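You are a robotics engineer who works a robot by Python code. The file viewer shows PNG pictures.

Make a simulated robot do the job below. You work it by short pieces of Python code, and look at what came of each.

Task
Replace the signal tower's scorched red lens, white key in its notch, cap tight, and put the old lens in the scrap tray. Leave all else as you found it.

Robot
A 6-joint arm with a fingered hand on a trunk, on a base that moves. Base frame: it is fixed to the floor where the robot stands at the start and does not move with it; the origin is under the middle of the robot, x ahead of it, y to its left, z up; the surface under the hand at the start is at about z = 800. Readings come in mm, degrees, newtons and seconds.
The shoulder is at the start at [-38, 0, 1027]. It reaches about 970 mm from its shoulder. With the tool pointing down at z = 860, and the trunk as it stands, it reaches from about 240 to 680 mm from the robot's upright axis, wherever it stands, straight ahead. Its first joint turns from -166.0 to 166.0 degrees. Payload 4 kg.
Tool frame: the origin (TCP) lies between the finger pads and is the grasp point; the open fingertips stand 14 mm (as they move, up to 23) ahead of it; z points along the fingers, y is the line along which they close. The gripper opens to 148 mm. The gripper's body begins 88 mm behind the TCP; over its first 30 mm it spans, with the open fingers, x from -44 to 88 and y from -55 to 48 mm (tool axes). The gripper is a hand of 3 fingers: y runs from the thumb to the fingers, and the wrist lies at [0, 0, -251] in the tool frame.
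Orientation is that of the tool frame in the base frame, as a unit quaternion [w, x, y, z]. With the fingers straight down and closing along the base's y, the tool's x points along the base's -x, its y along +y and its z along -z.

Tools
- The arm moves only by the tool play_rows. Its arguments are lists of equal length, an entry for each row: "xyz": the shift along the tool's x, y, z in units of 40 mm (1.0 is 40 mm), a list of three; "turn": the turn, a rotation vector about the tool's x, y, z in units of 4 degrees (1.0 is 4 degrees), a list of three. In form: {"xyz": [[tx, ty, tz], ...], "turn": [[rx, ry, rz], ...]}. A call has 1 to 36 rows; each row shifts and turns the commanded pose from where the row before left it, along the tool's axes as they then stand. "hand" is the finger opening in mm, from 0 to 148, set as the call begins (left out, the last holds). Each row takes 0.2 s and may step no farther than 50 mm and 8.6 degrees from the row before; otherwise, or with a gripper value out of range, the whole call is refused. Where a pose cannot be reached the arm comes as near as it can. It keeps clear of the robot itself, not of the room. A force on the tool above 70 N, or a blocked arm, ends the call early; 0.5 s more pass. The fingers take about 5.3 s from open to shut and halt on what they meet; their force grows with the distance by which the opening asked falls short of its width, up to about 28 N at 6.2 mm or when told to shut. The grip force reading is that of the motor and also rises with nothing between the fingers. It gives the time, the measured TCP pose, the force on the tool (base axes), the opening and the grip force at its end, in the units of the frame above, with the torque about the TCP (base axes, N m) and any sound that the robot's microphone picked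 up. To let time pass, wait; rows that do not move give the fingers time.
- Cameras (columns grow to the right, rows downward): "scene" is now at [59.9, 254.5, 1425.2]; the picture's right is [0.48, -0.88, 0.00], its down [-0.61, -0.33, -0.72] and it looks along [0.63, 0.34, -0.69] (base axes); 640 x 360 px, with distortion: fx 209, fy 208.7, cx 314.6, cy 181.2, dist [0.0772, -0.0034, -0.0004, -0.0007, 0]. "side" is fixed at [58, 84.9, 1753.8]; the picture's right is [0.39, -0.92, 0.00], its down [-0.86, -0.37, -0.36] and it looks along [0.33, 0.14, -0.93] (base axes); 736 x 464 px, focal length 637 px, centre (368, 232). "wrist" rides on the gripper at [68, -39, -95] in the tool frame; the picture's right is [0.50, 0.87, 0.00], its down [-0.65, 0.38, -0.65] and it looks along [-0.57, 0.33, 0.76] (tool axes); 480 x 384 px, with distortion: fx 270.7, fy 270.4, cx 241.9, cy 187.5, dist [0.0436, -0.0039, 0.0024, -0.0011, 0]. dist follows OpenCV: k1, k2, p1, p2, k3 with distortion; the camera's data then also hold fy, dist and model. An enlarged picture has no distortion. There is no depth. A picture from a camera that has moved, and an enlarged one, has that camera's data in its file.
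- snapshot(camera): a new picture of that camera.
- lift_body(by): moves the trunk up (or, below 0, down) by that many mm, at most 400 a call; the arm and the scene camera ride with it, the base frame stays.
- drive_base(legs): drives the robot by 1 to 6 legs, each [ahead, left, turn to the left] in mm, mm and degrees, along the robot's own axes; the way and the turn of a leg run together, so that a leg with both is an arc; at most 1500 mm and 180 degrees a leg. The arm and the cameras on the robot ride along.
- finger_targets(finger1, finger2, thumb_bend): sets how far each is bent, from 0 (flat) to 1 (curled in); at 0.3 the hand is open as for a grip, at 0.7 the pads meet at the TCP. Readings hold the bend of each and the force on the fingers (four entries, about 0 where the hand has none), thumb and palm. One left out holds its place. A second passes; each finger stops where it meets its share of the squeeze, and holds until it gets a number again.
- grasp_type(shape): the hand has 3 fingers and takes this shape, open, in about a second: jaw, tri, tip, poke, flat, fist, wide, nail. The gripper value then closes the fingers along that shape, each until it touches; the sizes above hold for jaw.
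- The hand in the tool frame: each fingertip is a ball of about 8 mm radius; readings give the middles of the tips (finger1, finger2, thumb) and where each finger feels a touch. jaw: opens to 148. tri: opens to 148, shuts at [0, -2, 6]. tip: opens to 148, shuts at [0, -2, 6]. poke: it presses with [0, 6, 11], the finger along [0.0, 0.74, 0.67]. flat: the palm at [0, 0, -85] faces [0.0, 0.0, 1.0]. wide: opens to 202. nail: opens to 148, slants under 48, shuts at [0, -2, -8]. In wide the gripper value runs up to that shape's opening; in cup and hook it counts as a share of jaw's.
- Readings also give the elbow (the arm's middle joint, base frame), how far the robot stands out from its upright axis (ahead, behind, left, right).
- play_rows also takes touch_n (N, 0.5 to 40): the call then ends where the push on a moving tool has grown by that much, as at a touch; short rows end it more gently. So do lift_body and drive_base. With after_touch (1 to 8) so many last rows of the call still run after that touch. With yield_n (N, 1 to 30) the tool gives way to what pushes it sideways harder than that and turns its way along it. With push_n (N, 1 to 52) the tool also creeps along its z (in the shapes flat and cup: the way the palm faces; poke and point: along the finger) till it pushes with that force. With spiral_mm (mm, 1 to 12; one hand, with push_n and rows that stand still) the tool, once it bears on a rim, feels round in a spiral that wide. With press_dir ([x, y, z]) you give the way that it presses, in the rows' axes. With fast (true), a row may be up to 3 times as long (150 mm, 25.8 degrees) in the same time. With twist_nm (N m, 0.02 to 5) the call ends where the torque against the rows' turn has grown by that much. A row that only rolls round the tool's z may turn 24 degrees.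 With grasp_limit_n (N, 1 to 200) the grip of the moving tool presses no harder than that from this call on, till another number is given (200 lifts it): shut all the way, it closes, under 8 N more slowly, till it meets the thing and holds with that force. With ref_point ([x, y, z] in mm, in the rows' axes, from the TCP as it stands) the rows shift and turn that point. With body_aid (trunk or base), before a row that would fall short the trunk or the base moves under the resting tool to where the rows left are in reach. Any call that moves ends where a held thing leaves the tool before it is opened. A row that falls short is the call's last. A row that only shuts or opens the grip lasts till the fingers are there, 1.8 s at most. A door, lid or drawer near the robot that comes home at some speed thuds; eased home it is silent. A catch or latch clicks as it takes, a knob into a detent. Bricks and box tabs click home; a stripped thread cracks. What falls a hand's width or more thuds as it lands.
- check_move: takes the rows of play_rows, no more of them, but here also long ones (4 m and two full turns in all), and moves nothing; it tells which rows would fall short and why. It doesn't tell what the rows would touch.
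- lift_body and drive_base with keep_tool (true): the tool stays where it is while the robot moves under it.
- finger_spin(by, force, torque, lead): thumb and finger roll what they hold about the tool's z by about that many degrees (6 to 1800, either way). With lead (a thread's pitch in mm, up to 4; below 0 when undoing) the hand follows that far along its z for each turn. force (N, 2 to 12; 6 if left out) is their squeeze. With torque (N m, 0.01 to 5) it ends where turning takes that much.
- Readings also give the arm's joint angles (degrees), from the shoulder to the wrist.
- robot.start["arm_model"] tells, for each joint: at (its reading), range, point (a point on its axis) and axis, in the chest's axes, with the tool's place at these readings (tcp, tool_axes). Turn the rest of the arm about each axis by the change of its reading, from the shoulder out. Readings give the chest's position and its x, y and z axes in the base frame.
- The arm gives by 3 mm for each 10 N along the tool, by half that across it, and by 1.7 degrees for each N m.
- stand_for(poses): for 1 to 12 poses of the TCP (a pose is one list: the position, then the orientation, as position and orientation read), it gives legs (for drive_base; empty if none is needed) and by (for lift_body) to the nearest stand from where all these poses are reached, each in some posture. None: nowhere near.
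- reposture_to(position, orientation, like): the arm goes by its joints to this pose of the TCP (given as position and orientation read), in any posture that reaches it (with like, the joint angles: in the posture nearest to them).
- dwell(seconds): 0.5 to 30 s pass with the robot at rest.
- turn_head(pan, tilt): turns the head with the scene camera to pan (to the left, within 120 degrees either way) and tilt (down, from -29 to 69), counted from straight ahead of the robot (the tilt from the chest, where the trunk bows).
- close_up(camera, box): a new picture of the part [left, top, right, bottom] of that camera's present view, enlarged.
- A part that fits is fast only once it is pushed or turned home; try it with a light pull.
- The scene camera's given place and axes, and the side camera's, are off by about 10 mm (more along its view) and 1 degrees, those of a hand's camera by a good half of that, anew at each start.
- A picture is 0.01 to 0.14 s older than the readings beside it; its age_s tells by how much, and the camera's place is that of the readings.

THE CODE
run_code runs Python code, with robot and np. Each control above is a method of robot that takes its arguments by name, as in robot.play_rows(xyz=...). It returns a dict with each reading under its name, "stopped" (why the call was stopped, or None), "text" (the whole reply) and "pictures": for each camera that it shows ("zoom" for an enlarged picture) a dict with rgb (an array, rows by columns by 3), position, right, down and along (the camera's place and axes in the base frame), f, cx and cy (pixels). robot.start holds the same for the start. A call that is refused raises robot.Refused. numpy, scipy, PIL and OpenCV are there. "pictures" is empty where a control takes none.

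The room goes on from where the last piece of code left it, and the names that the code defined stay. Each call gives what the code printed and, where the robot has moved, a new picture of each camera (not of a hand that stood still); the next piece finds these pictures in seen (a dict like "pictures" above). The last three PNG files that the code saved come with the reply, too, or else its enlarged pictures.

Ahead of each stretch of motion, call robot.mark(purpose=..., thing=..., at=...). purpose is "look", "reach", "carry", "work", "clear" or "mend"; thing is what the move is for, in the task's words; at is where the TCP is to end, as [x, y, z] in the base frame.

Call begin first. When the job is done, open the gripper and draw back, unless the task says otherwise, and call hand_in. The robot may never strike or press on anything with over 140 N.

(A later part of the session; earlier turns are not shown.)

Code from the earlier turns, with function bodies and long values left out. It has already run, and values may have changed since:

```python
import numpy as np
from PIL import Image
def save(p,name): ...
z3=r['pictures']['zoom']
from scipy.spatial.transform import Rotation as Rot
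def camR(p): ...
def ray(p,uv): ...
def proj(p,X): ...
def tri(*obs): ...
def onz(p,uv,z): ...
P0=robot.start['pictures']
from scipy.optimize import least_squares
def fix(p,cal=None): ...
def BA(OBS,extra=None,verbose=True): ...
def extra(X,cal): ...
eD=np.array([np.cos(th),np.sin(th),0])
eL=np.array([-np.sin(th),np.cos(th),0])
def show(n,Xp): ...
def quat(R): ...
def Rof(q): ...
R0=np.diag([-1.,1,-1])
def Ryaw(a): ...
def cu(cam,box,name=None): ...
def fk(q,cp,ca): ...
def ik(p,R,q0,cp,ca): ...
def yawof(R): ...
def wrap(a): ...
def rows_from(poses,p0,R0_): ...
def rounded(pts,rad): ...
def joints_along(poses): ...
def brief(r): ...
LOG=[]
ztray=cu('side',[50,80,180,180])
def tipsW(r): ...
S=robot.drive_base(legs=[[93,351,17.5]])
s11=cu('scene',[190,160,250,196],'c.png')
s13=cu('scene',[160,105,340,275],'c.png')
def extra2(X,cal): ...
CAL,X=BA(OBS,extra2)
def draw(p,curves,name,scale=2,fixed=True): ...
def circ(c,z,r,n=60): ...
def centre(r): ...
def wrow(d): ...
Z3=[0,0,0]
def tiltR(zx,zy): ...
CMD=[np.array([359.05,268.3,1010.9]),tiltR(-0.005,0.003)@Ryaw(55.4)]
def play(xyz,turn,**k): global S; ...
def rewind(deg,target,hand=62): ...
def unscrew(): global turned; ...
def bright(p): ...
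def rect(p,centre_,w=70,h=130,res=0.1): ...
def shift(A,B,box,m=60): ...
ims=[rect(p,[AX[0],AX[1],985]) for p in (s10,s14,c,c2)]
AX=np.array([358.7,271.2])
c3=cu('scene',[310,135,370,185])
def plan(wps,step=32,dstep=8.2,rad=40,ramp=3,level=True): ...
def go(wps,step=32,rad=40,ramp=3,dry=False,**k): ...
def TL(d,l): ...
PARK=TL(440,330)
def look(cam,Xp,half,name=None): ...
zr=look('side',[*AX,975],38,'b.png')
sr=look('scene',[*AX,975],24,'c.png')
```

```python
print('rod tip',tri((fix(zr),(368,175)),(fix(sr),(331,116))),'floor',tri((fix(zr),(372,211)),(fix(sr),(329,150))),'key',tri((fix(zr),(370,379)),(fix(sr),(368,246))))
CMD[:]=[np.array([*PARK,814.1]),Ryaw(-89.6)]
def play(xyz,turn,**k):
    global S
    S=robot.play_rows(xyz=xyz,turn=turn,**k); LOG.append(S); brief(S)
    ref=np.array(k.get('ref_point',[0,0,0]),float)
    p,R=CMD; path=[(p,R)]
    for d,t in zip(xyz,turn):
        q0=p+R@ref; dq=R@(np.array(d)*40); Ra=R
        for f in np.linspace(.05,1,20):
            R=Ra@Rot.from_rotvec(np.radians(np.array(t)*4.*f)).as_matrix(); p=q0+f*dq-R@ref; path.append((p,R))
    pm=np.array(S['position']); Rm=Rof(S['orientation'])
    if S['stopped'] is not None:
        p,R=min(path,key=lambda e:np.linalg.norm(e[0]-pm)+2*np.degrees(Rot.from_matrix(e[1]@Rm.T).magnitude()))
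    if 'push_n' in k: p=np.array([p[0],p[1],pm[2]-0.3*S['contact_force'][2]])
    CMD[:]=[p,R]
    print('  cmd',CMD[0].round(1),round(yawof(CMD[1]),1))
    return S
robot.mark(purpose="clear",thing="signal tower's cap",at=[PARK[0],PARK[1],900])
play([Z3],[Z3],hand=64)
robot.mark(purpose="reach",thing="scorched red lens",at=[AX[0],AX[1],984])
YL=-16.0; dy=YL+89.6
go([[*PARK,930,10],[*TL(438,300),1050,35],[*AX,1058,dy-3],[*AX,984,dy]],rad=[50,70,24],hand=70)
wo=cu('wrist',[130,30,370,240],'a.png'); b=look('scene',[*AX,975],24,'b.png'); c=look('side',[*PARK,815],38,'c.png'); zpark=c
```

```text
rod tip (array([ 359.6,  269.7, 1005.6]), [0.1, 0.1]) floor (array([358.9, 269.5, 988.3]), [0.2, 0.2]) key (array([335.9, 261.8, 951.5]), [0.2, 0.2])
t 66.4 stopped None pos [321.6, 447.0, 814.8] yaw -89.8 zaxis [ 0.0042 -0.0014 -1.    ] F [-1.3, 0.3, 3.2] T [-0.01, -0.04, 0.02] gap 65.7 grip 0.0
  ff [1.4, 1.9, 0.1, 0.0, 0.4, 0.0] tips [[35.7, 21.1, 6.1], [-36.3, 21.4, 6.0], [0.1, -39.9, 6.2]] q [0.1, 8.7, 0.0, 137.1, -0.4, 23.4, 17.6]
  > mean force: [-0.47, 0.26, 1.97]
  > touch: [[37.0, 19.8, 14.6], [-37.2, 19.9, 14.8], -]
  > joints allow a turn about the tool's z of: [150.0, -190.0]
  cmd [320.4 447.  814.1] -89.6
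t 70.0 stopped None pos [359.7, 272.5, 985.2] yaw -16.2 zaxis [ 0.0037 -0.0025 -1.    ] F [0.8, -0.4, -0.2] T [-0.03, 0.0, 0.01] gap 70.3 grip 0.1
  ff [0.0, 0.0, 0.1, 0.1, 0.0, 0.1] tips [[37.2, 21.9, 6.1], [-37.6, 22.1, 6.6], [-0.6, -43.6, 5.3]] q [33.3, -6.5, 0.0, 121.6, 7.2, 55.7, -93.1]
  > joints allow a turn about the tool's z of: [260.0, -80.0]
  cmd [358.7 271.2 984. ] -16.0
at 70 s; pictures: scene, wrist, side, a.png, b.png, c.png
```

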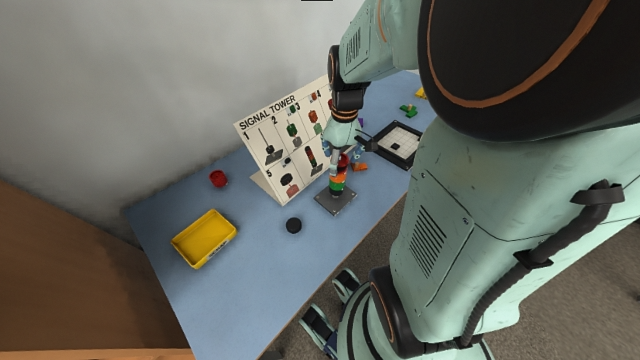

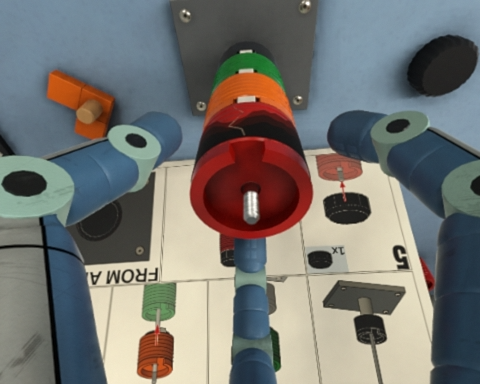

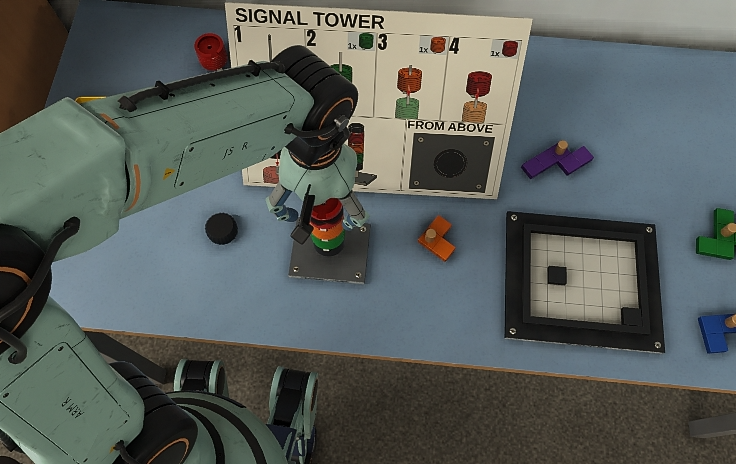

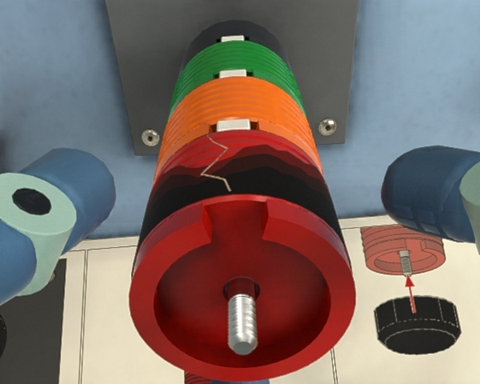

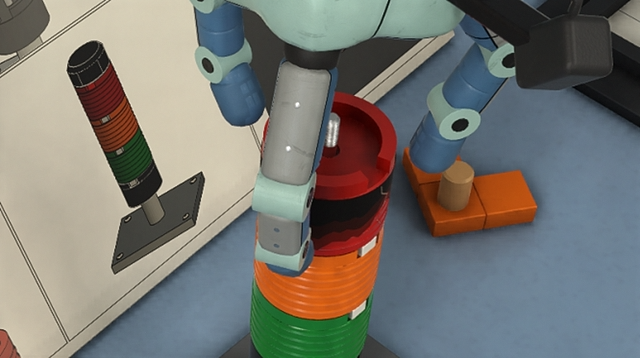

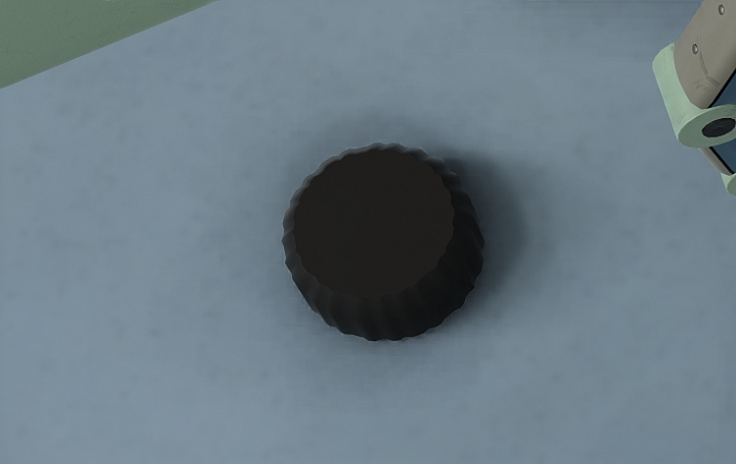

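```python
play([Z3]*3,[Z3]*3,hand=40,grasp_limit_n=14); print(centre(S)); Sold=S
wref=cu('wrist',[160,80,340,245],'a.png'); sref=look('scene',[*AX,975],24,'b.png'); zref=look('side',[*AX,975],38,'c.png')
for n,uv in [('BL',(186,80)),('BR',(563,78)),('FR',(527,360)),('FL',(138,363))]: show(n,onz(fix(ztray),uv,830))
for n,uv in [('BL',(153,284)),('BR',(240,217)),('FR',(292,267)),('FL',(207,341))]: show(n,onz(fix(s13),uv,830))
for n in ['hole','cardTL','cardBL']: show(n,X[n])
show('card back foot',onz(fix(s11),(600,171),801))
```

```text
t 71.4 stopped None pos [359.6, 272.1, 985.1] yaw -16.2 zaxis [ 0.0037 -0.0025 -1.    ] F [-0.2, -0.8, -0.2] T [-0.07, 0.05, -0.02] gap 47.7 grip 14.2
  ff [10.6, 9.7, 0.1, 0.0, 11.0, 0.0] tips [[26.2, 14.5, 5.6], [-25.1, 14.0, 5.5], [-0.3, -30.6, 5.0]] q [33.3, -6.5, 0.0, 121.6, 7.2, 55.7, -93.0]
  > mean force: [-0.22, -0.77, 0.07]
  > touch: [[22.3, 11.9, 5.5], [-20.0, 12.1, 5.6], [-1.2, -25.2, 5.5]]
  > joints allow a turn about the tool's z of: [260.0, -80.0]
  cmd [358.7 271.2 984. ] -16.0
(array([ 0.7 , -0.85,  5.37]), 29.77, array([358.7, 271.5, 979.7]))
BL [432. 779. 830.] depth/lat 646 613
BR [488. 652. 830.] depth/lat 661 475
FR [381. 605. 830.] depth/lat 545 462
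FL [325. 730. 830.] depth/lat 529 598
BL [432. 780. 830.] depth/lat 647 614
BR [488. 651. 830.] depth/lat 661 474
FR [369. 600. 830.] depth/lat 532 461
FL [317. 723. 830.] depth/lat 520 595
hole [609. 614. 839.] depth/lat 765 402
cardTL [ 548.  500. 1065.] depth/lat 673 312
cardBL [406. 449. 806.] depth/lat 523 306
card back foot [588. 514. 801.] depth/lat 716 313
at 71 s; pictures: scene, wrist, side, a.png, b.png, c.png
```

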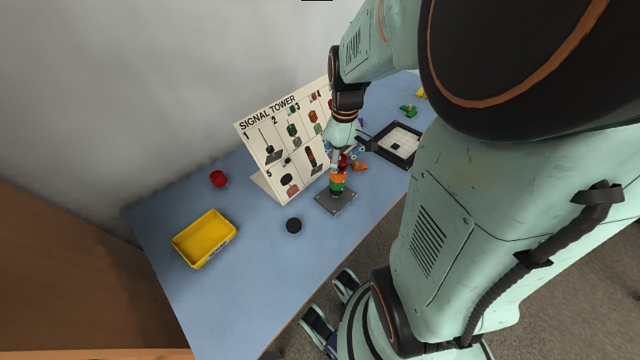

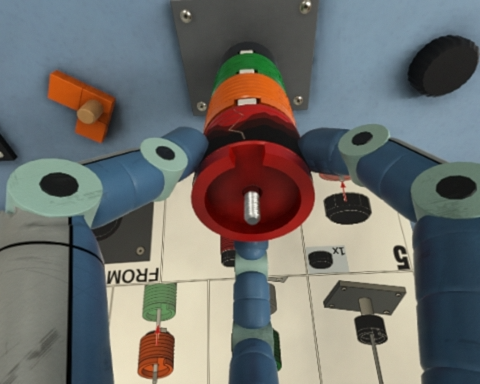

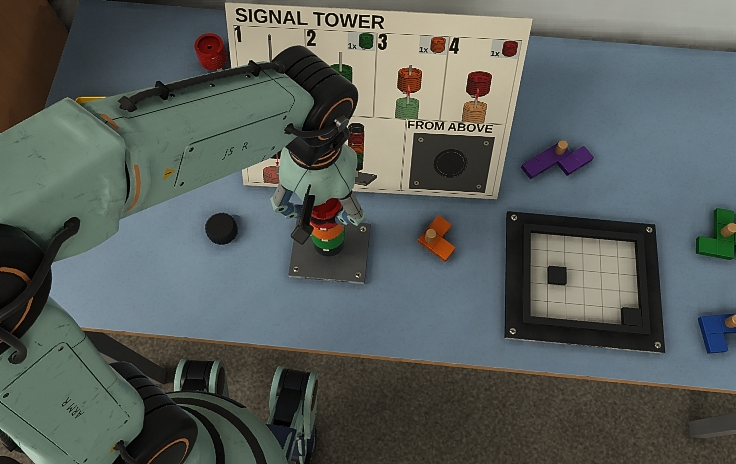

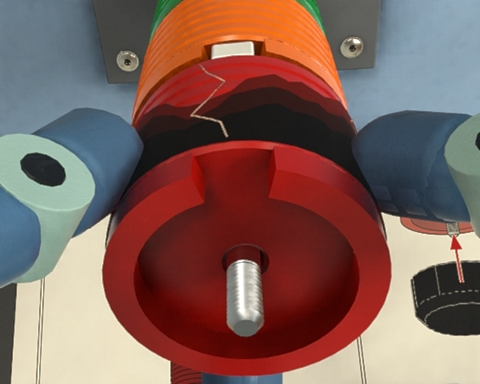

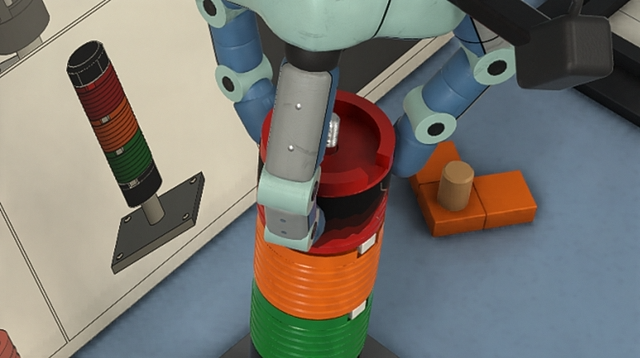

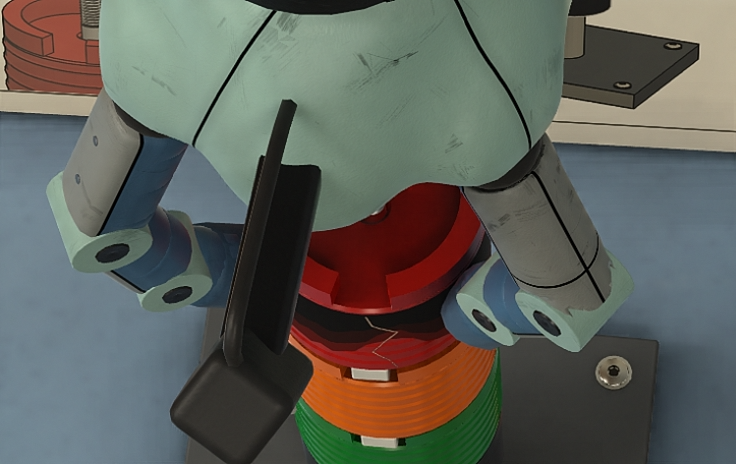

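```python
TRAY=np.array([404.,690.])
robot.mark(purpose="carry",thing="scorched red lens to the scrap tray",at=[404,690,838])
go([[*AX,1046,0]],step=5,ramp=1,touch_n=9)
if S['stopped'] is None:
    wl=cu('wrist',[160,10,340,245],'a.png'); srod=look('scene',[*AX,990],30,'b.png')
    go([[*AX,1085,0],[*TL(440,330),1060,8],[*TRAY,950,18],[*TRAY,855,20]],rad=[20,90,55])
    if S['stopped'] is None:
        play([wrow([0,0,-4])]*3+[wrow([0,0,-1.3])]*9,[Z3]*12,touch_n=2.5)
    c=look('scene',[*TRAY,830],35,'c.png')
```

```text
t 74.4 stopped None pos [358.6, 271.6, 1046.3] yaw -16.3 zaxis [ 0.0062  0.0011 -1.    ] F [0.5, -0.4, -0.1] T [0.0, 0.02, 0.0] gap 47.1 grip 13.9
  ff [11.0, 10.2, 0.1, 0.0, 12.1, 0.0] tips [[26.2, 14.5, 5.6], [-25.1, 14.0, 5.5], [-0.3, -30.1, 4.5]] q [34.7, -10.3, 0.0, 115.1, 6.8, 66.1, -93.2]
  > touch: [[21.8, 11.2, 5.6], [-19.8, 12.4, 5.0], [-0.7, -25.2, 4.5]]
  > joints allow a turn about the tool's z of: [260.0, -80.0]
  cmd [ 358.7  271.2 1046. ] -16.0
20 would fall short: row 4, 5, 6 (row 4: the arm would meet the robot's body; short by 8.0 mm and 0.0 degrees; another posture of the arm reaches the last pose; with body_aid the robot looks for a place from which the rows are in reach)
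fingertips at the last pose, as now bent (base frame): [[380.0, 703.0, 849.0], [431.0, 705.0, 849.0], [408.0, 660.0, 849.0]]
[-25. -17.   0.  94.  -6.  48. -93.   0.] [ 35.  25.   0. 117.   7.  72. -48.   0.]
Traceback (most recent call last):
  File "code31", line 6, in <module>
    go([[*AX,1085,0],[*TL(440,330),1060,8],[*TRAY,950,18],[*TRAY,855,20]],rad=[20,90,55])
    ~~^^^^^^^^^^^^^^^^^^^^^^^^^^^^^^^^^^^^^^^^^^^^^^^^^^^^^^^^^^^^^^^^^^^^^^^^^^^^^^^^^^^
  File "code27", line 21, in go
    raise RuntimeError('not in reach')
RuntimeError: not in reach
at 74 s; pictures: scene, wrist, side, a.png, b.png
```

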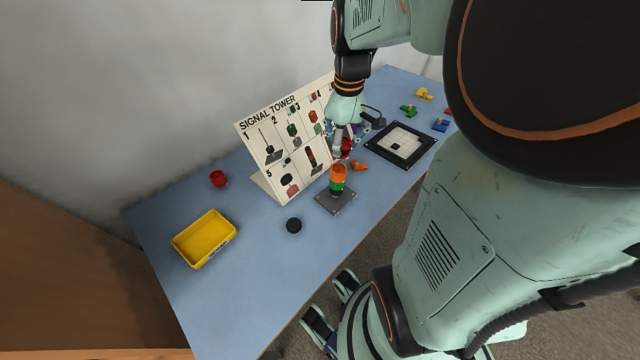

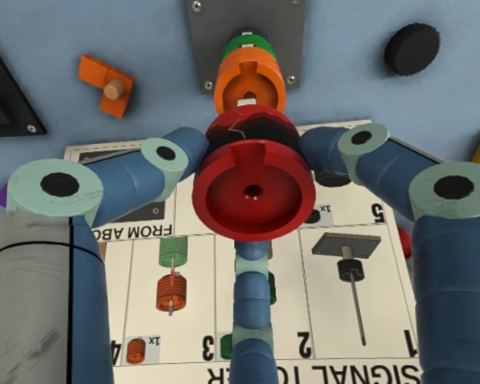

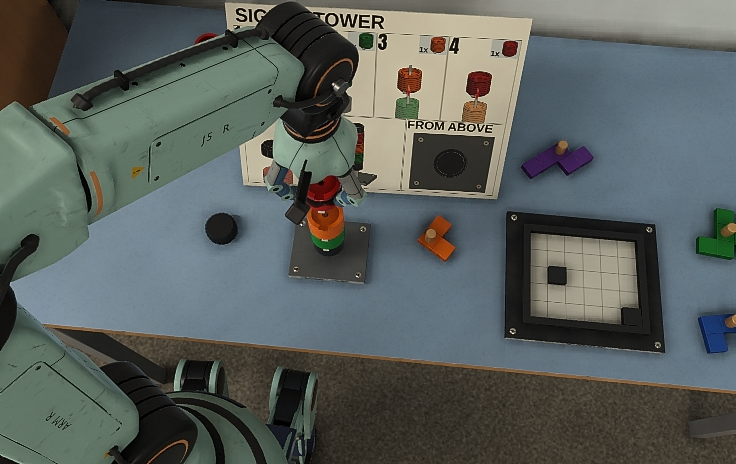

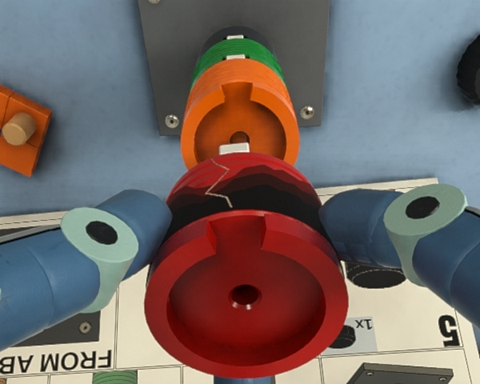

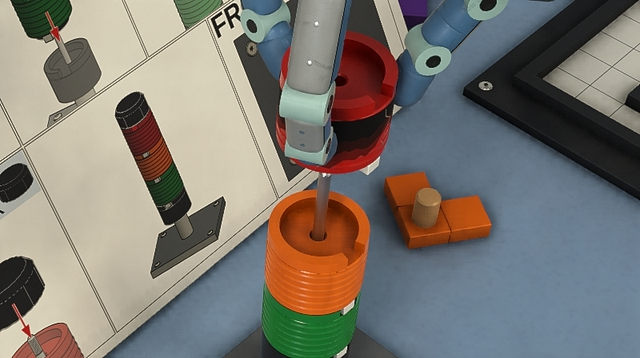

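```python
wp=[[*AX,1074,0],[*TL(490,230),1060,4],[*TL(500,400),1020,11],[*TRAY,945,18],[*TRAY,855,20]]
go(wp,rad=[14,60,80,50])
if S['stopped'] is None:
    play([wrow([0,0,-4])]*3+[wrow([0,0,-1.3])]*9,[Z3]*12,touch_n=2.5)
c=look('scene',[*TRAY,830],35,'c.png'); zbare=look('side',[*AX,965],38,'a.png'); sbare=look('scene',[*AX,975],24,'b.png')
```

```text
t 78.9 stopped None pos [407.1, 689.9, 855.2] yaw 3.7 zaxis [-2.e-03 -1.e-04 -1.e+00] F [0.2, -0.3, -0.3] T [0.0, 0.0, -0.01] gap 47.1 grip 13.7
  ff [11.3, 9.9, 0.0, 0.1, 12.4, 0.0] tips [[26.3, 14.3, 5.4], [-25.1, 14.0, 5.5], [-0.3, -30.1, 4.5]] q [-23.8, 25.6, 0.0, 96.8, -5.8, 47.9, -48.9]
  > touch: [[21.7, 10.7, 5.2], [-20.6, 12.0, 5.1], [-1.5, -24.3, 4.8]]
  > joints allow a turn about the tool's z of: [220.0, -120.0]
  cmd [404. 690. 855.] 4.0
t 81.1 stopped stopped in row 9: the force on the tool changed by as much as was asked; the commanded pose now lies on the row's line, as far along as the tool got pos [407.3, 689.9, 837.6] yaw 3.7 zaxis [-2.e-03 -1.e-04 -1.e+00] F [-0.7, 0.3, 1.1] T [0.0, -0.02, 0.02] gap 46.9 grip 14.3
  ff [10.7, 9.2, 0.0, 0.1, 13.0, 0.0] tips [[25.3, 15.2, 5.2], [-25.1, 14.0, 5.5], [-0.3, -30.1, 4.5]] q [-23.7, 27.0, 0.0, 97.4, -6.0, 45.9, -48.7]
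  > touch: [[21.9, 10.7, 5.8], [-20.4, 12.2, 5.0], [0.0, -24.8, 5.2]]
  > joints allow a turn about the tool's z of: [220.0, -120.0]
  > stopped in row 9: the force on the tool changed by as much as was asked; the commanded pose now lies on the row's line, as far along as the tool got
  cmd [404.  690.  837.6] 4.0
at 81 s; pictures: scene, wrist, side, c.png, a.png, b.png
```

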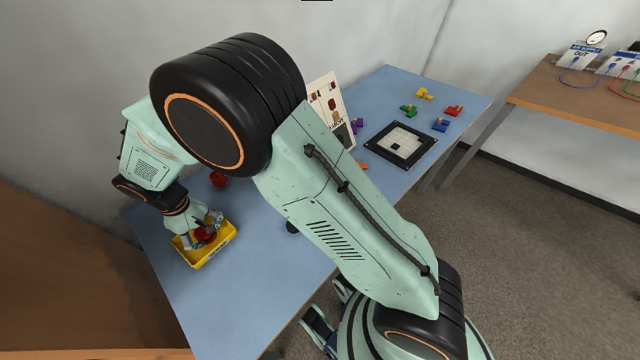

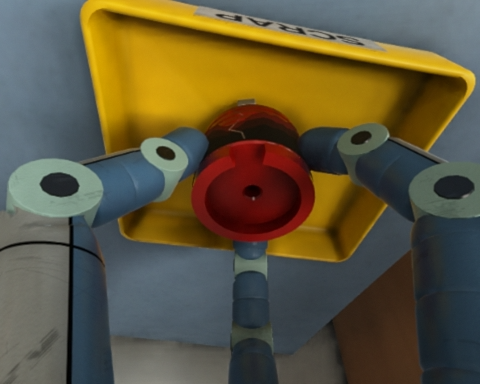

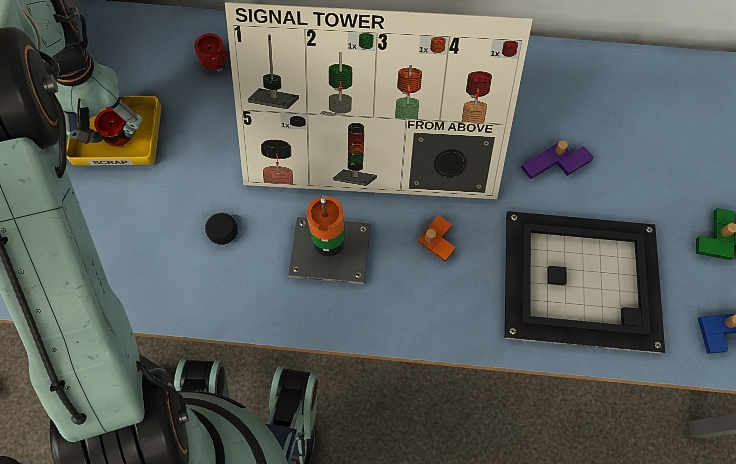

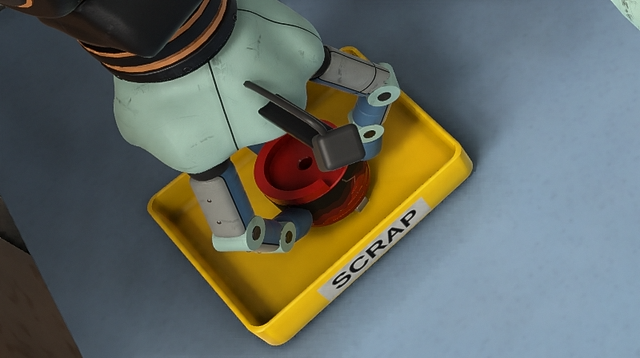

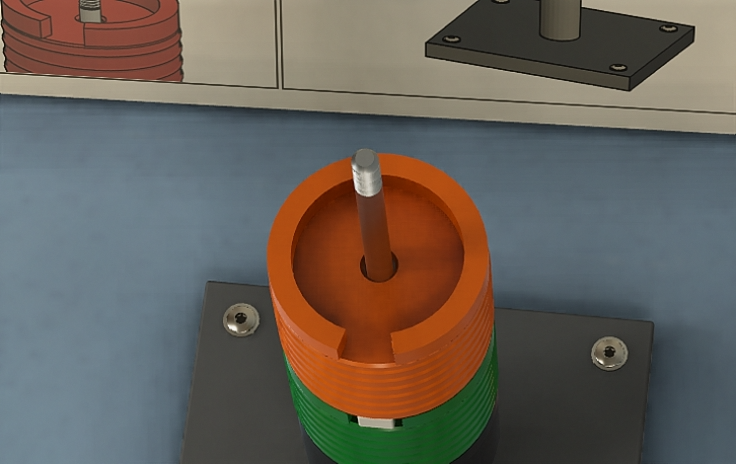

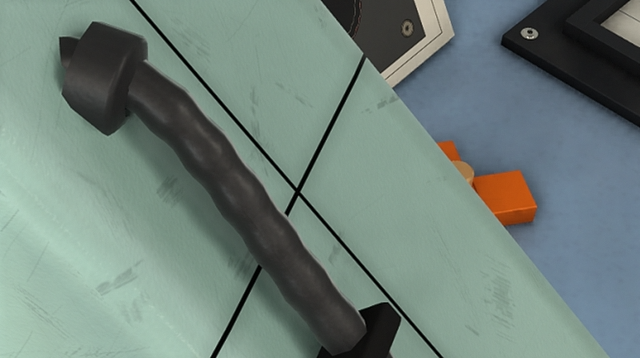

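```python
def az(p,cuv,uvs,z):
    c=onz(fix(p),cuv,z); m=np.mean([onz(fix(p),u,z) for u in uvs],0)-c
    return c.round(1),round(np.degrees(np.arctan2(m[1],m[0]))%360,1),round(np.linalg.norm(m),1)
print('new',az(z3,(360,201),[(381,279),(425,254),(375,257),(411,239)],845), az(s11,(279,151),[(338,175),(350,145),(326,168),(336,146)],845))
print('orange',az(zbare,(378,253),[(337,346),(392,353),(345,328),(389,332)],954))
print('old',az(zr,(370,202),[(327,301),(387,308),(336,281),(384,286)],994))
NEW=np.array([606.4,616.0])
robot.mark(purpose="clear",thing="scorched red lens",at=[404,690,900])
play([Z3],[Z3],hand=64)
robot.mark(purpose="reach",thing="new red lens",at=[609,615,835])
go([[*TRAY,925,1],[*NEW,920,16],[*NEW,872,17]],rad=[42,24],hand=70)
wn=cu('wrist',[160,30,340,200],'a.png'); b=look('side',[570,560,1000],90,'b.png'); c=look('scene',[570,560,950],55,'c.png')
```

```text
new (array([608.7, 613.7, 845. ]), np.float64(236.1), np.float64(21.3)) (array([610.3, 614.5, 845. ]), np.float64(233.6), np.float64(22.5))
orange (array([359.7, 269.8, 954. ]), np.float64(197.2), np.float64(21.3))
old (array([358.7, 269.6, 994. ]), np.float64(198.2), np.float64(21.7))
t 82.1 stopped None pos [407.3, 689.8, 837.2] yaw 3.7 zaxis [-2.e-03 -1.e-04 -1.e+00] F [-0.4, -0.1, 0.6] T [-0.01, 0.01, 0.03] gap 65.0 grip 0.1
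  ff [0.0, 0.0, 0.0, 0.0, 0.0, 0.0] tips [[33.8, 19.5, 6.4], [-35.1, 19.2, 4.8], [-0.6, -39.3, 5.9]] q [-23.7, 27.0, 0.0, 97.4, -6.0, 45.9, -48.7]
  > mean force: [-0.27, 0.06, 0.45]
  > joints allow a turn about the tool's z of: [220.0, -120.0]
  cmd [404.  690.  837.6] 4.0
t 85.1 stopped None pos [609.0, 612.5, 873.0] yaw 20.7 zaxis [ 0.0023 -0.0016 -1.    ] F [0.3, -0.3, 0.2] T [-0.04, 0.02, 0.02] gap 70.1 grip 0.2
  ff [0.1, 0.1, 0.0, 0.0, 0.0, 0.1] tips [[36.5, 22.3, 6.1], [-37.1, 21.2, 5.4], [-0.2, -42.9, 6.1]] q [-6.6, 43.6, 0.0, 57.1, -1.5, 68.6, -86.2]
  > joints allow a turn about the tool's z of: [250.0, -80.0]
  cmd [606.4 616.  872. ] 21.0
at 85 s; pictures: scene, wrist, side, a.png, b.png, c.png
```

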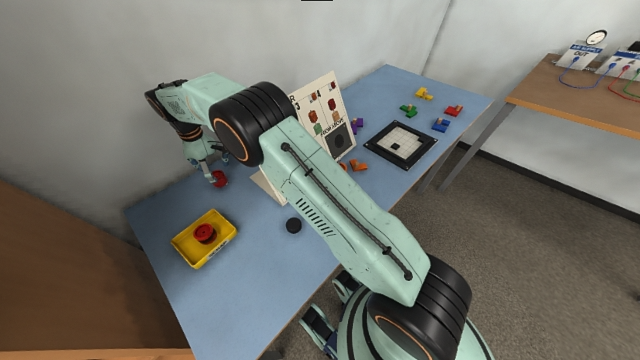

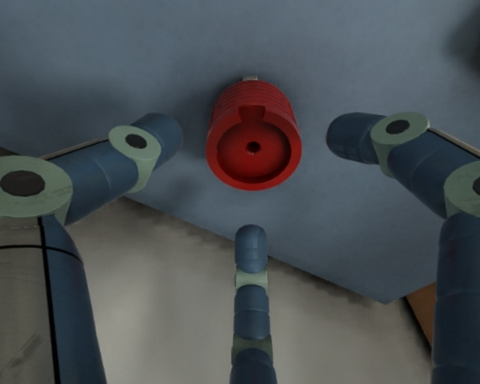

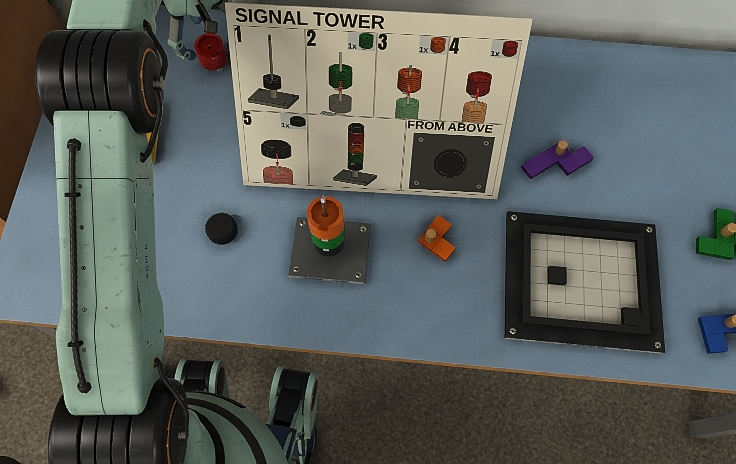

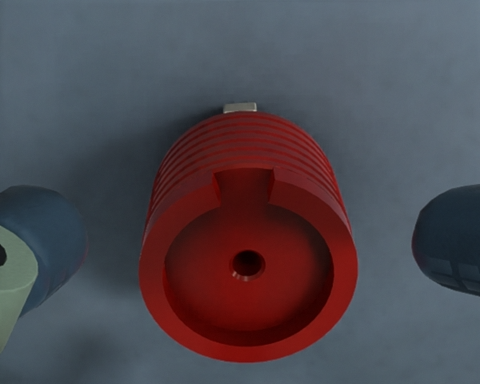

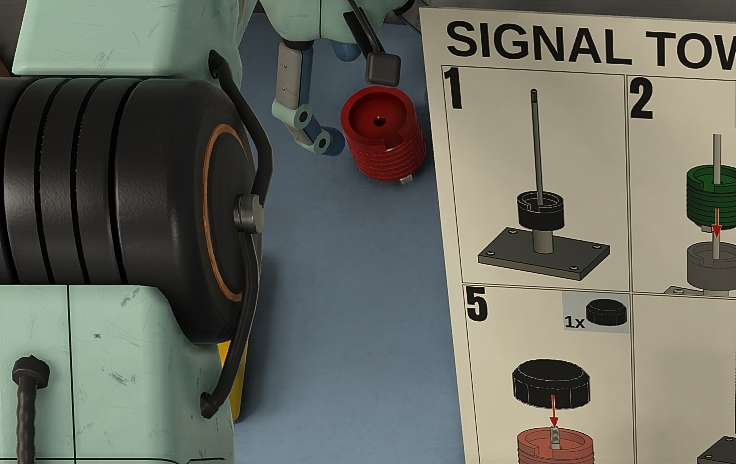

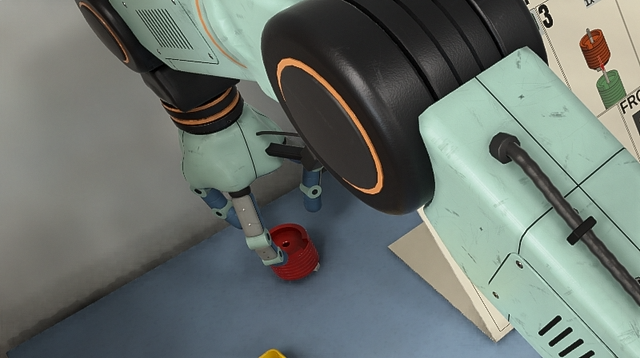

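```python
def toolcam(p):
    q=dict(p); q['position']=np.array([67.7,-39.1,-95.]); 
    Rm=camR(P0['wrist'])@R0; q['right'],q['down'],q['along']=Rm; return q
from scipy.ndimage import map_coordinates, gaussian_filter
def fitrim(p,c0,R=25.0,arc=(-105,105),it=4,win=7):
    """fit the far arc of the lens's top rim (red silhouette) in the tool frame"""
    q=fix(toolcam(p)); im=np.asarray(p['rgb']).astype(float)
    red=gaussian_filter((im[...,0]-im[...,2])/(im.sum(2)+30),0.8)
    c=np.array(c0,float); t=np.radians(150+np.linspace(*arc,70))
    U=np.stack([np.cos(t),np.sin(t),0*t],1)
    for k in range(it):
        uv=proj(q,c+R*U); n=proj(q,c+(R+1)*U)-uv; n/=np.linalg.norm(n,axis=1)[:,None]
        s=np.arange(-win*2,win*2+.1,.25) if k==0 else np.arange(-win,win+.1,.25)
        E=[]
        for a_,n_ in zip(uv,n):
            L=a_+s[:,None]*n_; g=np.gradient(map_coordinates(red,[L[:,1],L[:,0]],order=3,mode='nearest')); E.append(L[np.argmin(g)])
        E=np.array(E)
        def f(x): return np.array([np.linalg.norm((onz(q,e,x[2])-x)[:2])-R for e in E])
        so=least_squares(f,c,loss='soft_l1',f_scale=.1); c=so.x
    return c.round(2),np.median(np.abs(so.fun)).round(3)
def notch_az(p,c,uvs):
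    q=fix(toolcam(p)); P=np.array([onz(q,u,c[2]) for u in uvs])-c; m=P.mean(0)
    return round(np.degrees(np.arctan2(m[1],m[0])),1),np.linalg.norm(P,axis=1).round(1)
cr,e=fitrim(wref,[0.7,-0.8,-10]); print('ref',cr,e,notch_az(wref,cr,[(194,153),(275,148),(205,178),(268,174)]))
co,e=fitrim(wo,[0.7,-0.8,-9]); print('seated',co,e,notch_az(wo,co,[(202,205),(267,201),(211,225),(262,221)]))
cl,e=fitrim(wl,[0.7,-0.8,-10]); print('lifted',cl,e)
cn,e=fitrim(wn,[0,0,27]); print('new',cn,e,notch_az(wn,cn,[(216,183),(275,180),(222,204),(270,202)]))
print('world shift',(Rof(S['orientation'])@cn).round(1))
draw(toolcam(wn),[circ(cn,cn[2],25),circ(cn,cn[2],19),circ(cn,cn[2]+6,4),circ(cn,cn[2]+40,25)],'a.png')
draw(toolcam(wref),[circ(cr,cr[2],25),circ(cr,cr[2],19),circ(cr,cr[2]+6,4),circ(cr,cr[2]+40,25)],'b.png');
```

```text
ref [ 1.32 -0.77 -9.99] 0.048 (np.float64(-35.1), array([28.4, 28.3, 23.7, 23.6]))
seated [ 1.27 -1.57 -8.5 ] 0.01 (np.float64(-33.9), array([28.3, 28.3, 23.5, 23.8]))
lifted [ 1.22 -0.38 -9.67] 0.063
new [-0.16  1.65 29.01] 0.004 (np.float64(-32.5), array([24.9, 25. , 20. , 20.1]))
world shift [ -0.4   1.6 -29. ]
at 85 s; pictures: a.png, b.png
```

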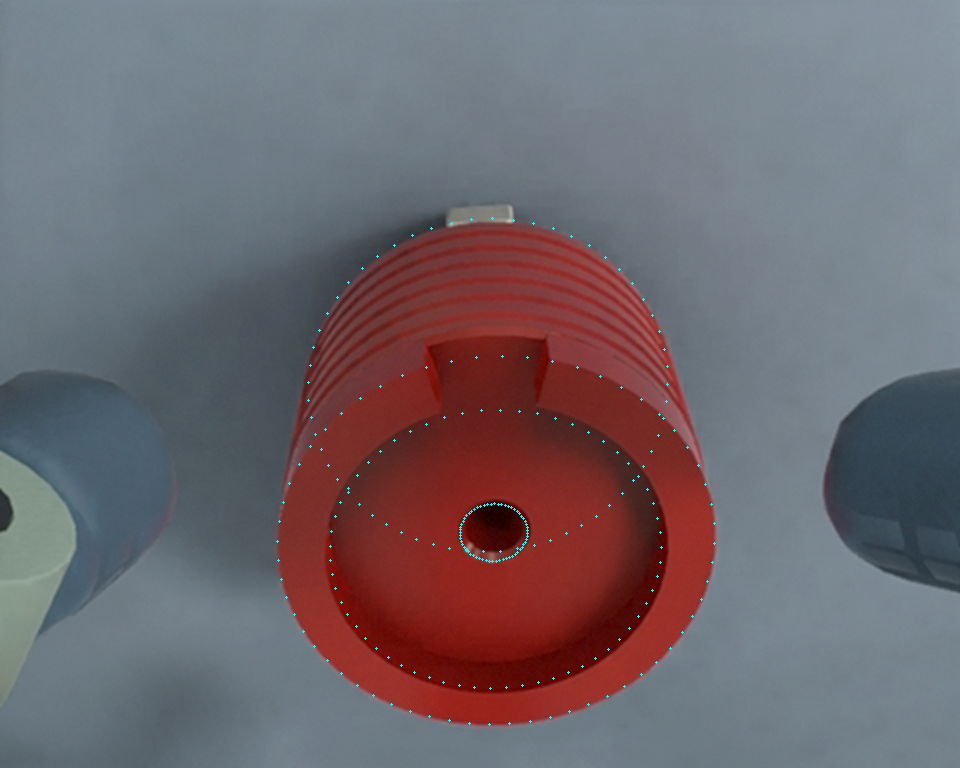

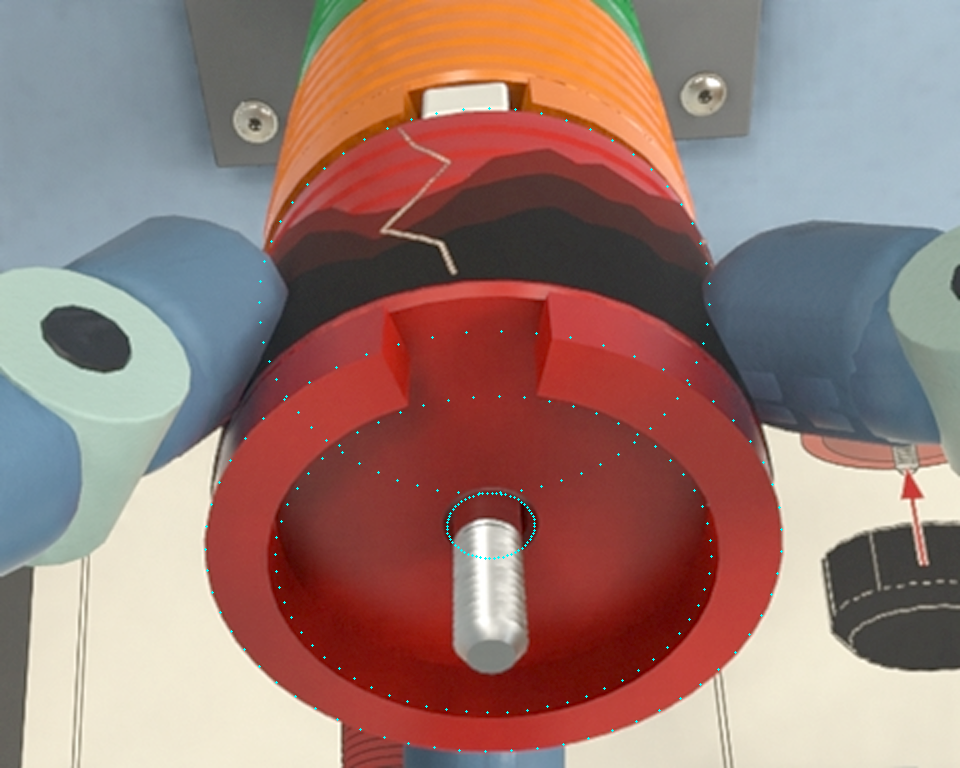

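```python
print('ref az',notch_az(wref,cr,[(191.5,171.5),(276,168.5),(204,202),(269,198)]))
tgt=CMD[0]+CMD[1]@np.array([-0.8,1.7,37.5])
go([[*tgt,0]],step=12,ramp=2,hand=64)
play([Z3]*3,[Z3]*3,hand=40,grasp_limit_n=16); print(centre(S)); Snew=S
wn2=cu('wrist',[160,80,340,245])
cn2,e=fitrim(wn2,[0.7,0,-9]); print('new',cn2,e)
draw(toolcam(wn2),[circ(cn2,cn2[2],25),circ(cn2,cn2[2],19.5),circ(cn2,cn2[2]+6.3,4),circ(cn2,cn2[2]+40,25)],'a.png');
```

```text
ref az (np.float64(-36.0), array([25.5, 24.8, 19.5, 19.3]))
t 86.4 stopped None pos [610.0, 615.0, 836.5] yaw 20.7 zaxis [ 0.0023 -0.0016 -1.    ] F [-1.0, 0.3, 0.5] T [-0.02, 0.02, 0.02] gap 62.7 grip 0.1
  ff [0.1, 0.0, 0.0, 0.0, 0.0, 0.0] tips [[34.1, 19.9, 5.5], [-34.8, 20.4, 5.8], [-0.1, -40.4, 6.1]] q [-6.7, 46.0, 0.0, 58.5, -1.5, 64.7, -86.0]
  > joints allow a turn about the tool's z of: [250.0, -80.0]
  cmd [606.5 617.9 834.5] 21.0
t 87.5 stopped None pos [609.9, 614.9, 836.5] yaw 20.7 zaxis [ 0.0023 -0.0016 -1.    ] F [0.5, 0.1, 0.0] T [0.01, 0.02, 0.0] gap 47.4 grip 16.0
  ff [13.5, 13.3, 0.0, 0.0, 13.9, 0.0] tips [[25.4, 14.8, 5.4], [-25.9, 15.6, 5.8], [0.8, -28.6, 4.7]] q [-6.7, 46.0, 0.0, 58.6, -1.5, 64.7, -86.0]
  > mean force: [-0.1, 0.01, -0.11]
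  > touch: [[22.1, 12.0, 4.9], [-20.8, 12.3, 4.5], [-1.1, -24.5, 4.5]]
  > joints allow a turn about the tool's z of: [250.0, -80.0]
  cmd [606.5 617.9 834.5] 21.0
(array([-0.47,  0.79,  5.3 ]), 29.42, array([610.1, 615.8, 831.2]))
new [ 0.93  0.29 -8.84] 0.052
at 88 s; pictures: scene, wrist, side, a.png
```

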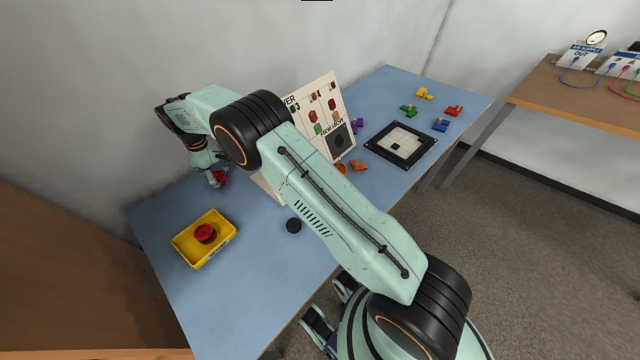

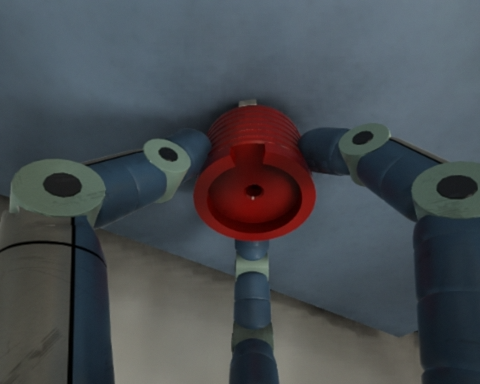

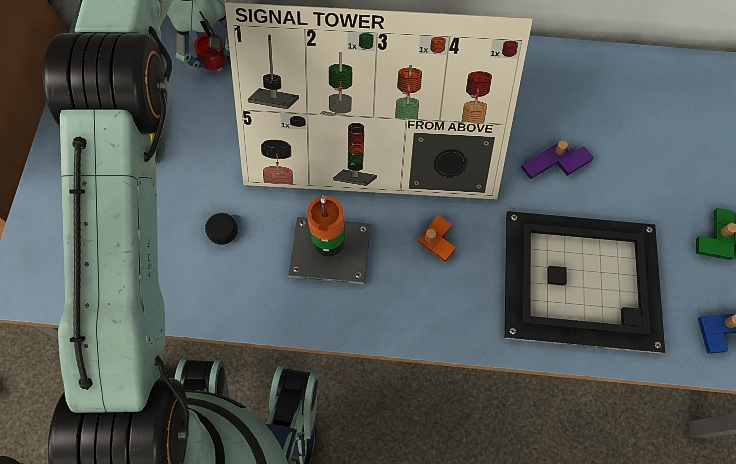

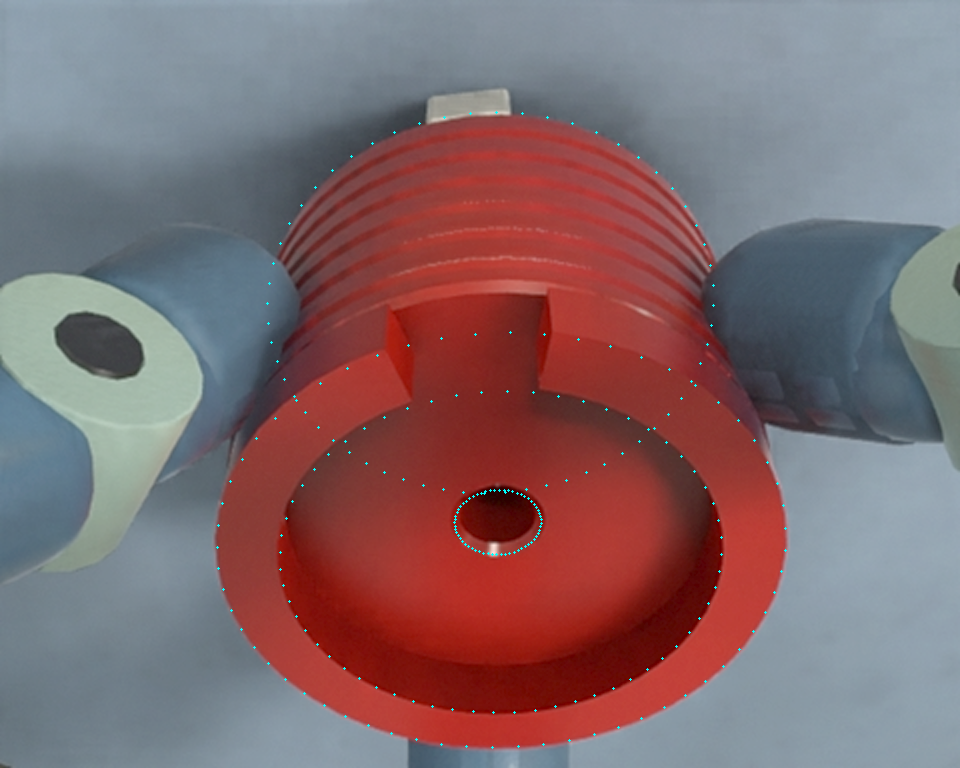

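```python
print('az',notch_az(wn2,cn2,[(193,174),(275.5,168),(206,200),(270,196)]))
off=Ryaw(YL)@np.r_[(cr-cn2)[:2],0]; print(off)
T=AX+off[:2]
robot.mark(purpose="carry",thing="new red lens onto the tower's rod",at=[float(T[0]),float(T[1]),984])
d=YL+0.8-21
wp=[[*CMD[0][:2],915,0],[*TL(640,430),965,-8],[*TL(500,415),1020,-18],[*TL(490,230),1062,-32],[*T,1072,d],[*T,1047,d]]
go(wp,rad=[40,50,70,60,14])
wn3=cu('wrist',[160,10,340,245]); cn3,e=fitrim(wn3,cn2); print(cn3,e)
Image.fromarray(np.hstack([bright(wl)[:,100:400],bright(wn3)[:,100:400]])).resize((1200,768),Image.BICUBIC).save('a.png')
sn=look('scene',[*AX,990],30)
Image.fromarray(np.hstack([bright(srod)[:,200:460],bright(sn)[:,200:460]])).resize((1040,716),Image.BICUBIC).save('b.png')
```

```text
az (np.float64(-37.4), array([25.3, 24.9, 20.1, 19.6]))
[-0.66706766 -0.91143883  0.        ]
t 92.6 stopped None pos [357.3, 269.5, 1048.3] yaw -15.6 zaxis [ 0.0017 -0.0023 -1.    ] F [0.2, 0.2, -0.9] T [0.02, 0.03, 0.04] gap 46.0 grip 16.4
  ff [13.3, 13.4, 0.0, 0.0, 13.9, 0.0] tips [[25.4, 14.8, 5.4], [-26.0, 15.3, 5.4], [0.8, -28.6, 4.7]] q [34.9, -10.2, 0.0, 114.8, 6.6, 66.6, -93.9]
  > touch: [[21.9, 12.1, 5.4], [-20.8, 13.7, 5.3], [-0.9, -23.6, 5.2]]
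  > joints allow a turn about the tool's z of: [260.0, -70.0]
  cmd [ 358.   270.3 1047. ] -15.2
[ 0.51  0.82 -8.15] 0.07
at 93 s; pictures: scene, wrist, side, a.png, b.png
```

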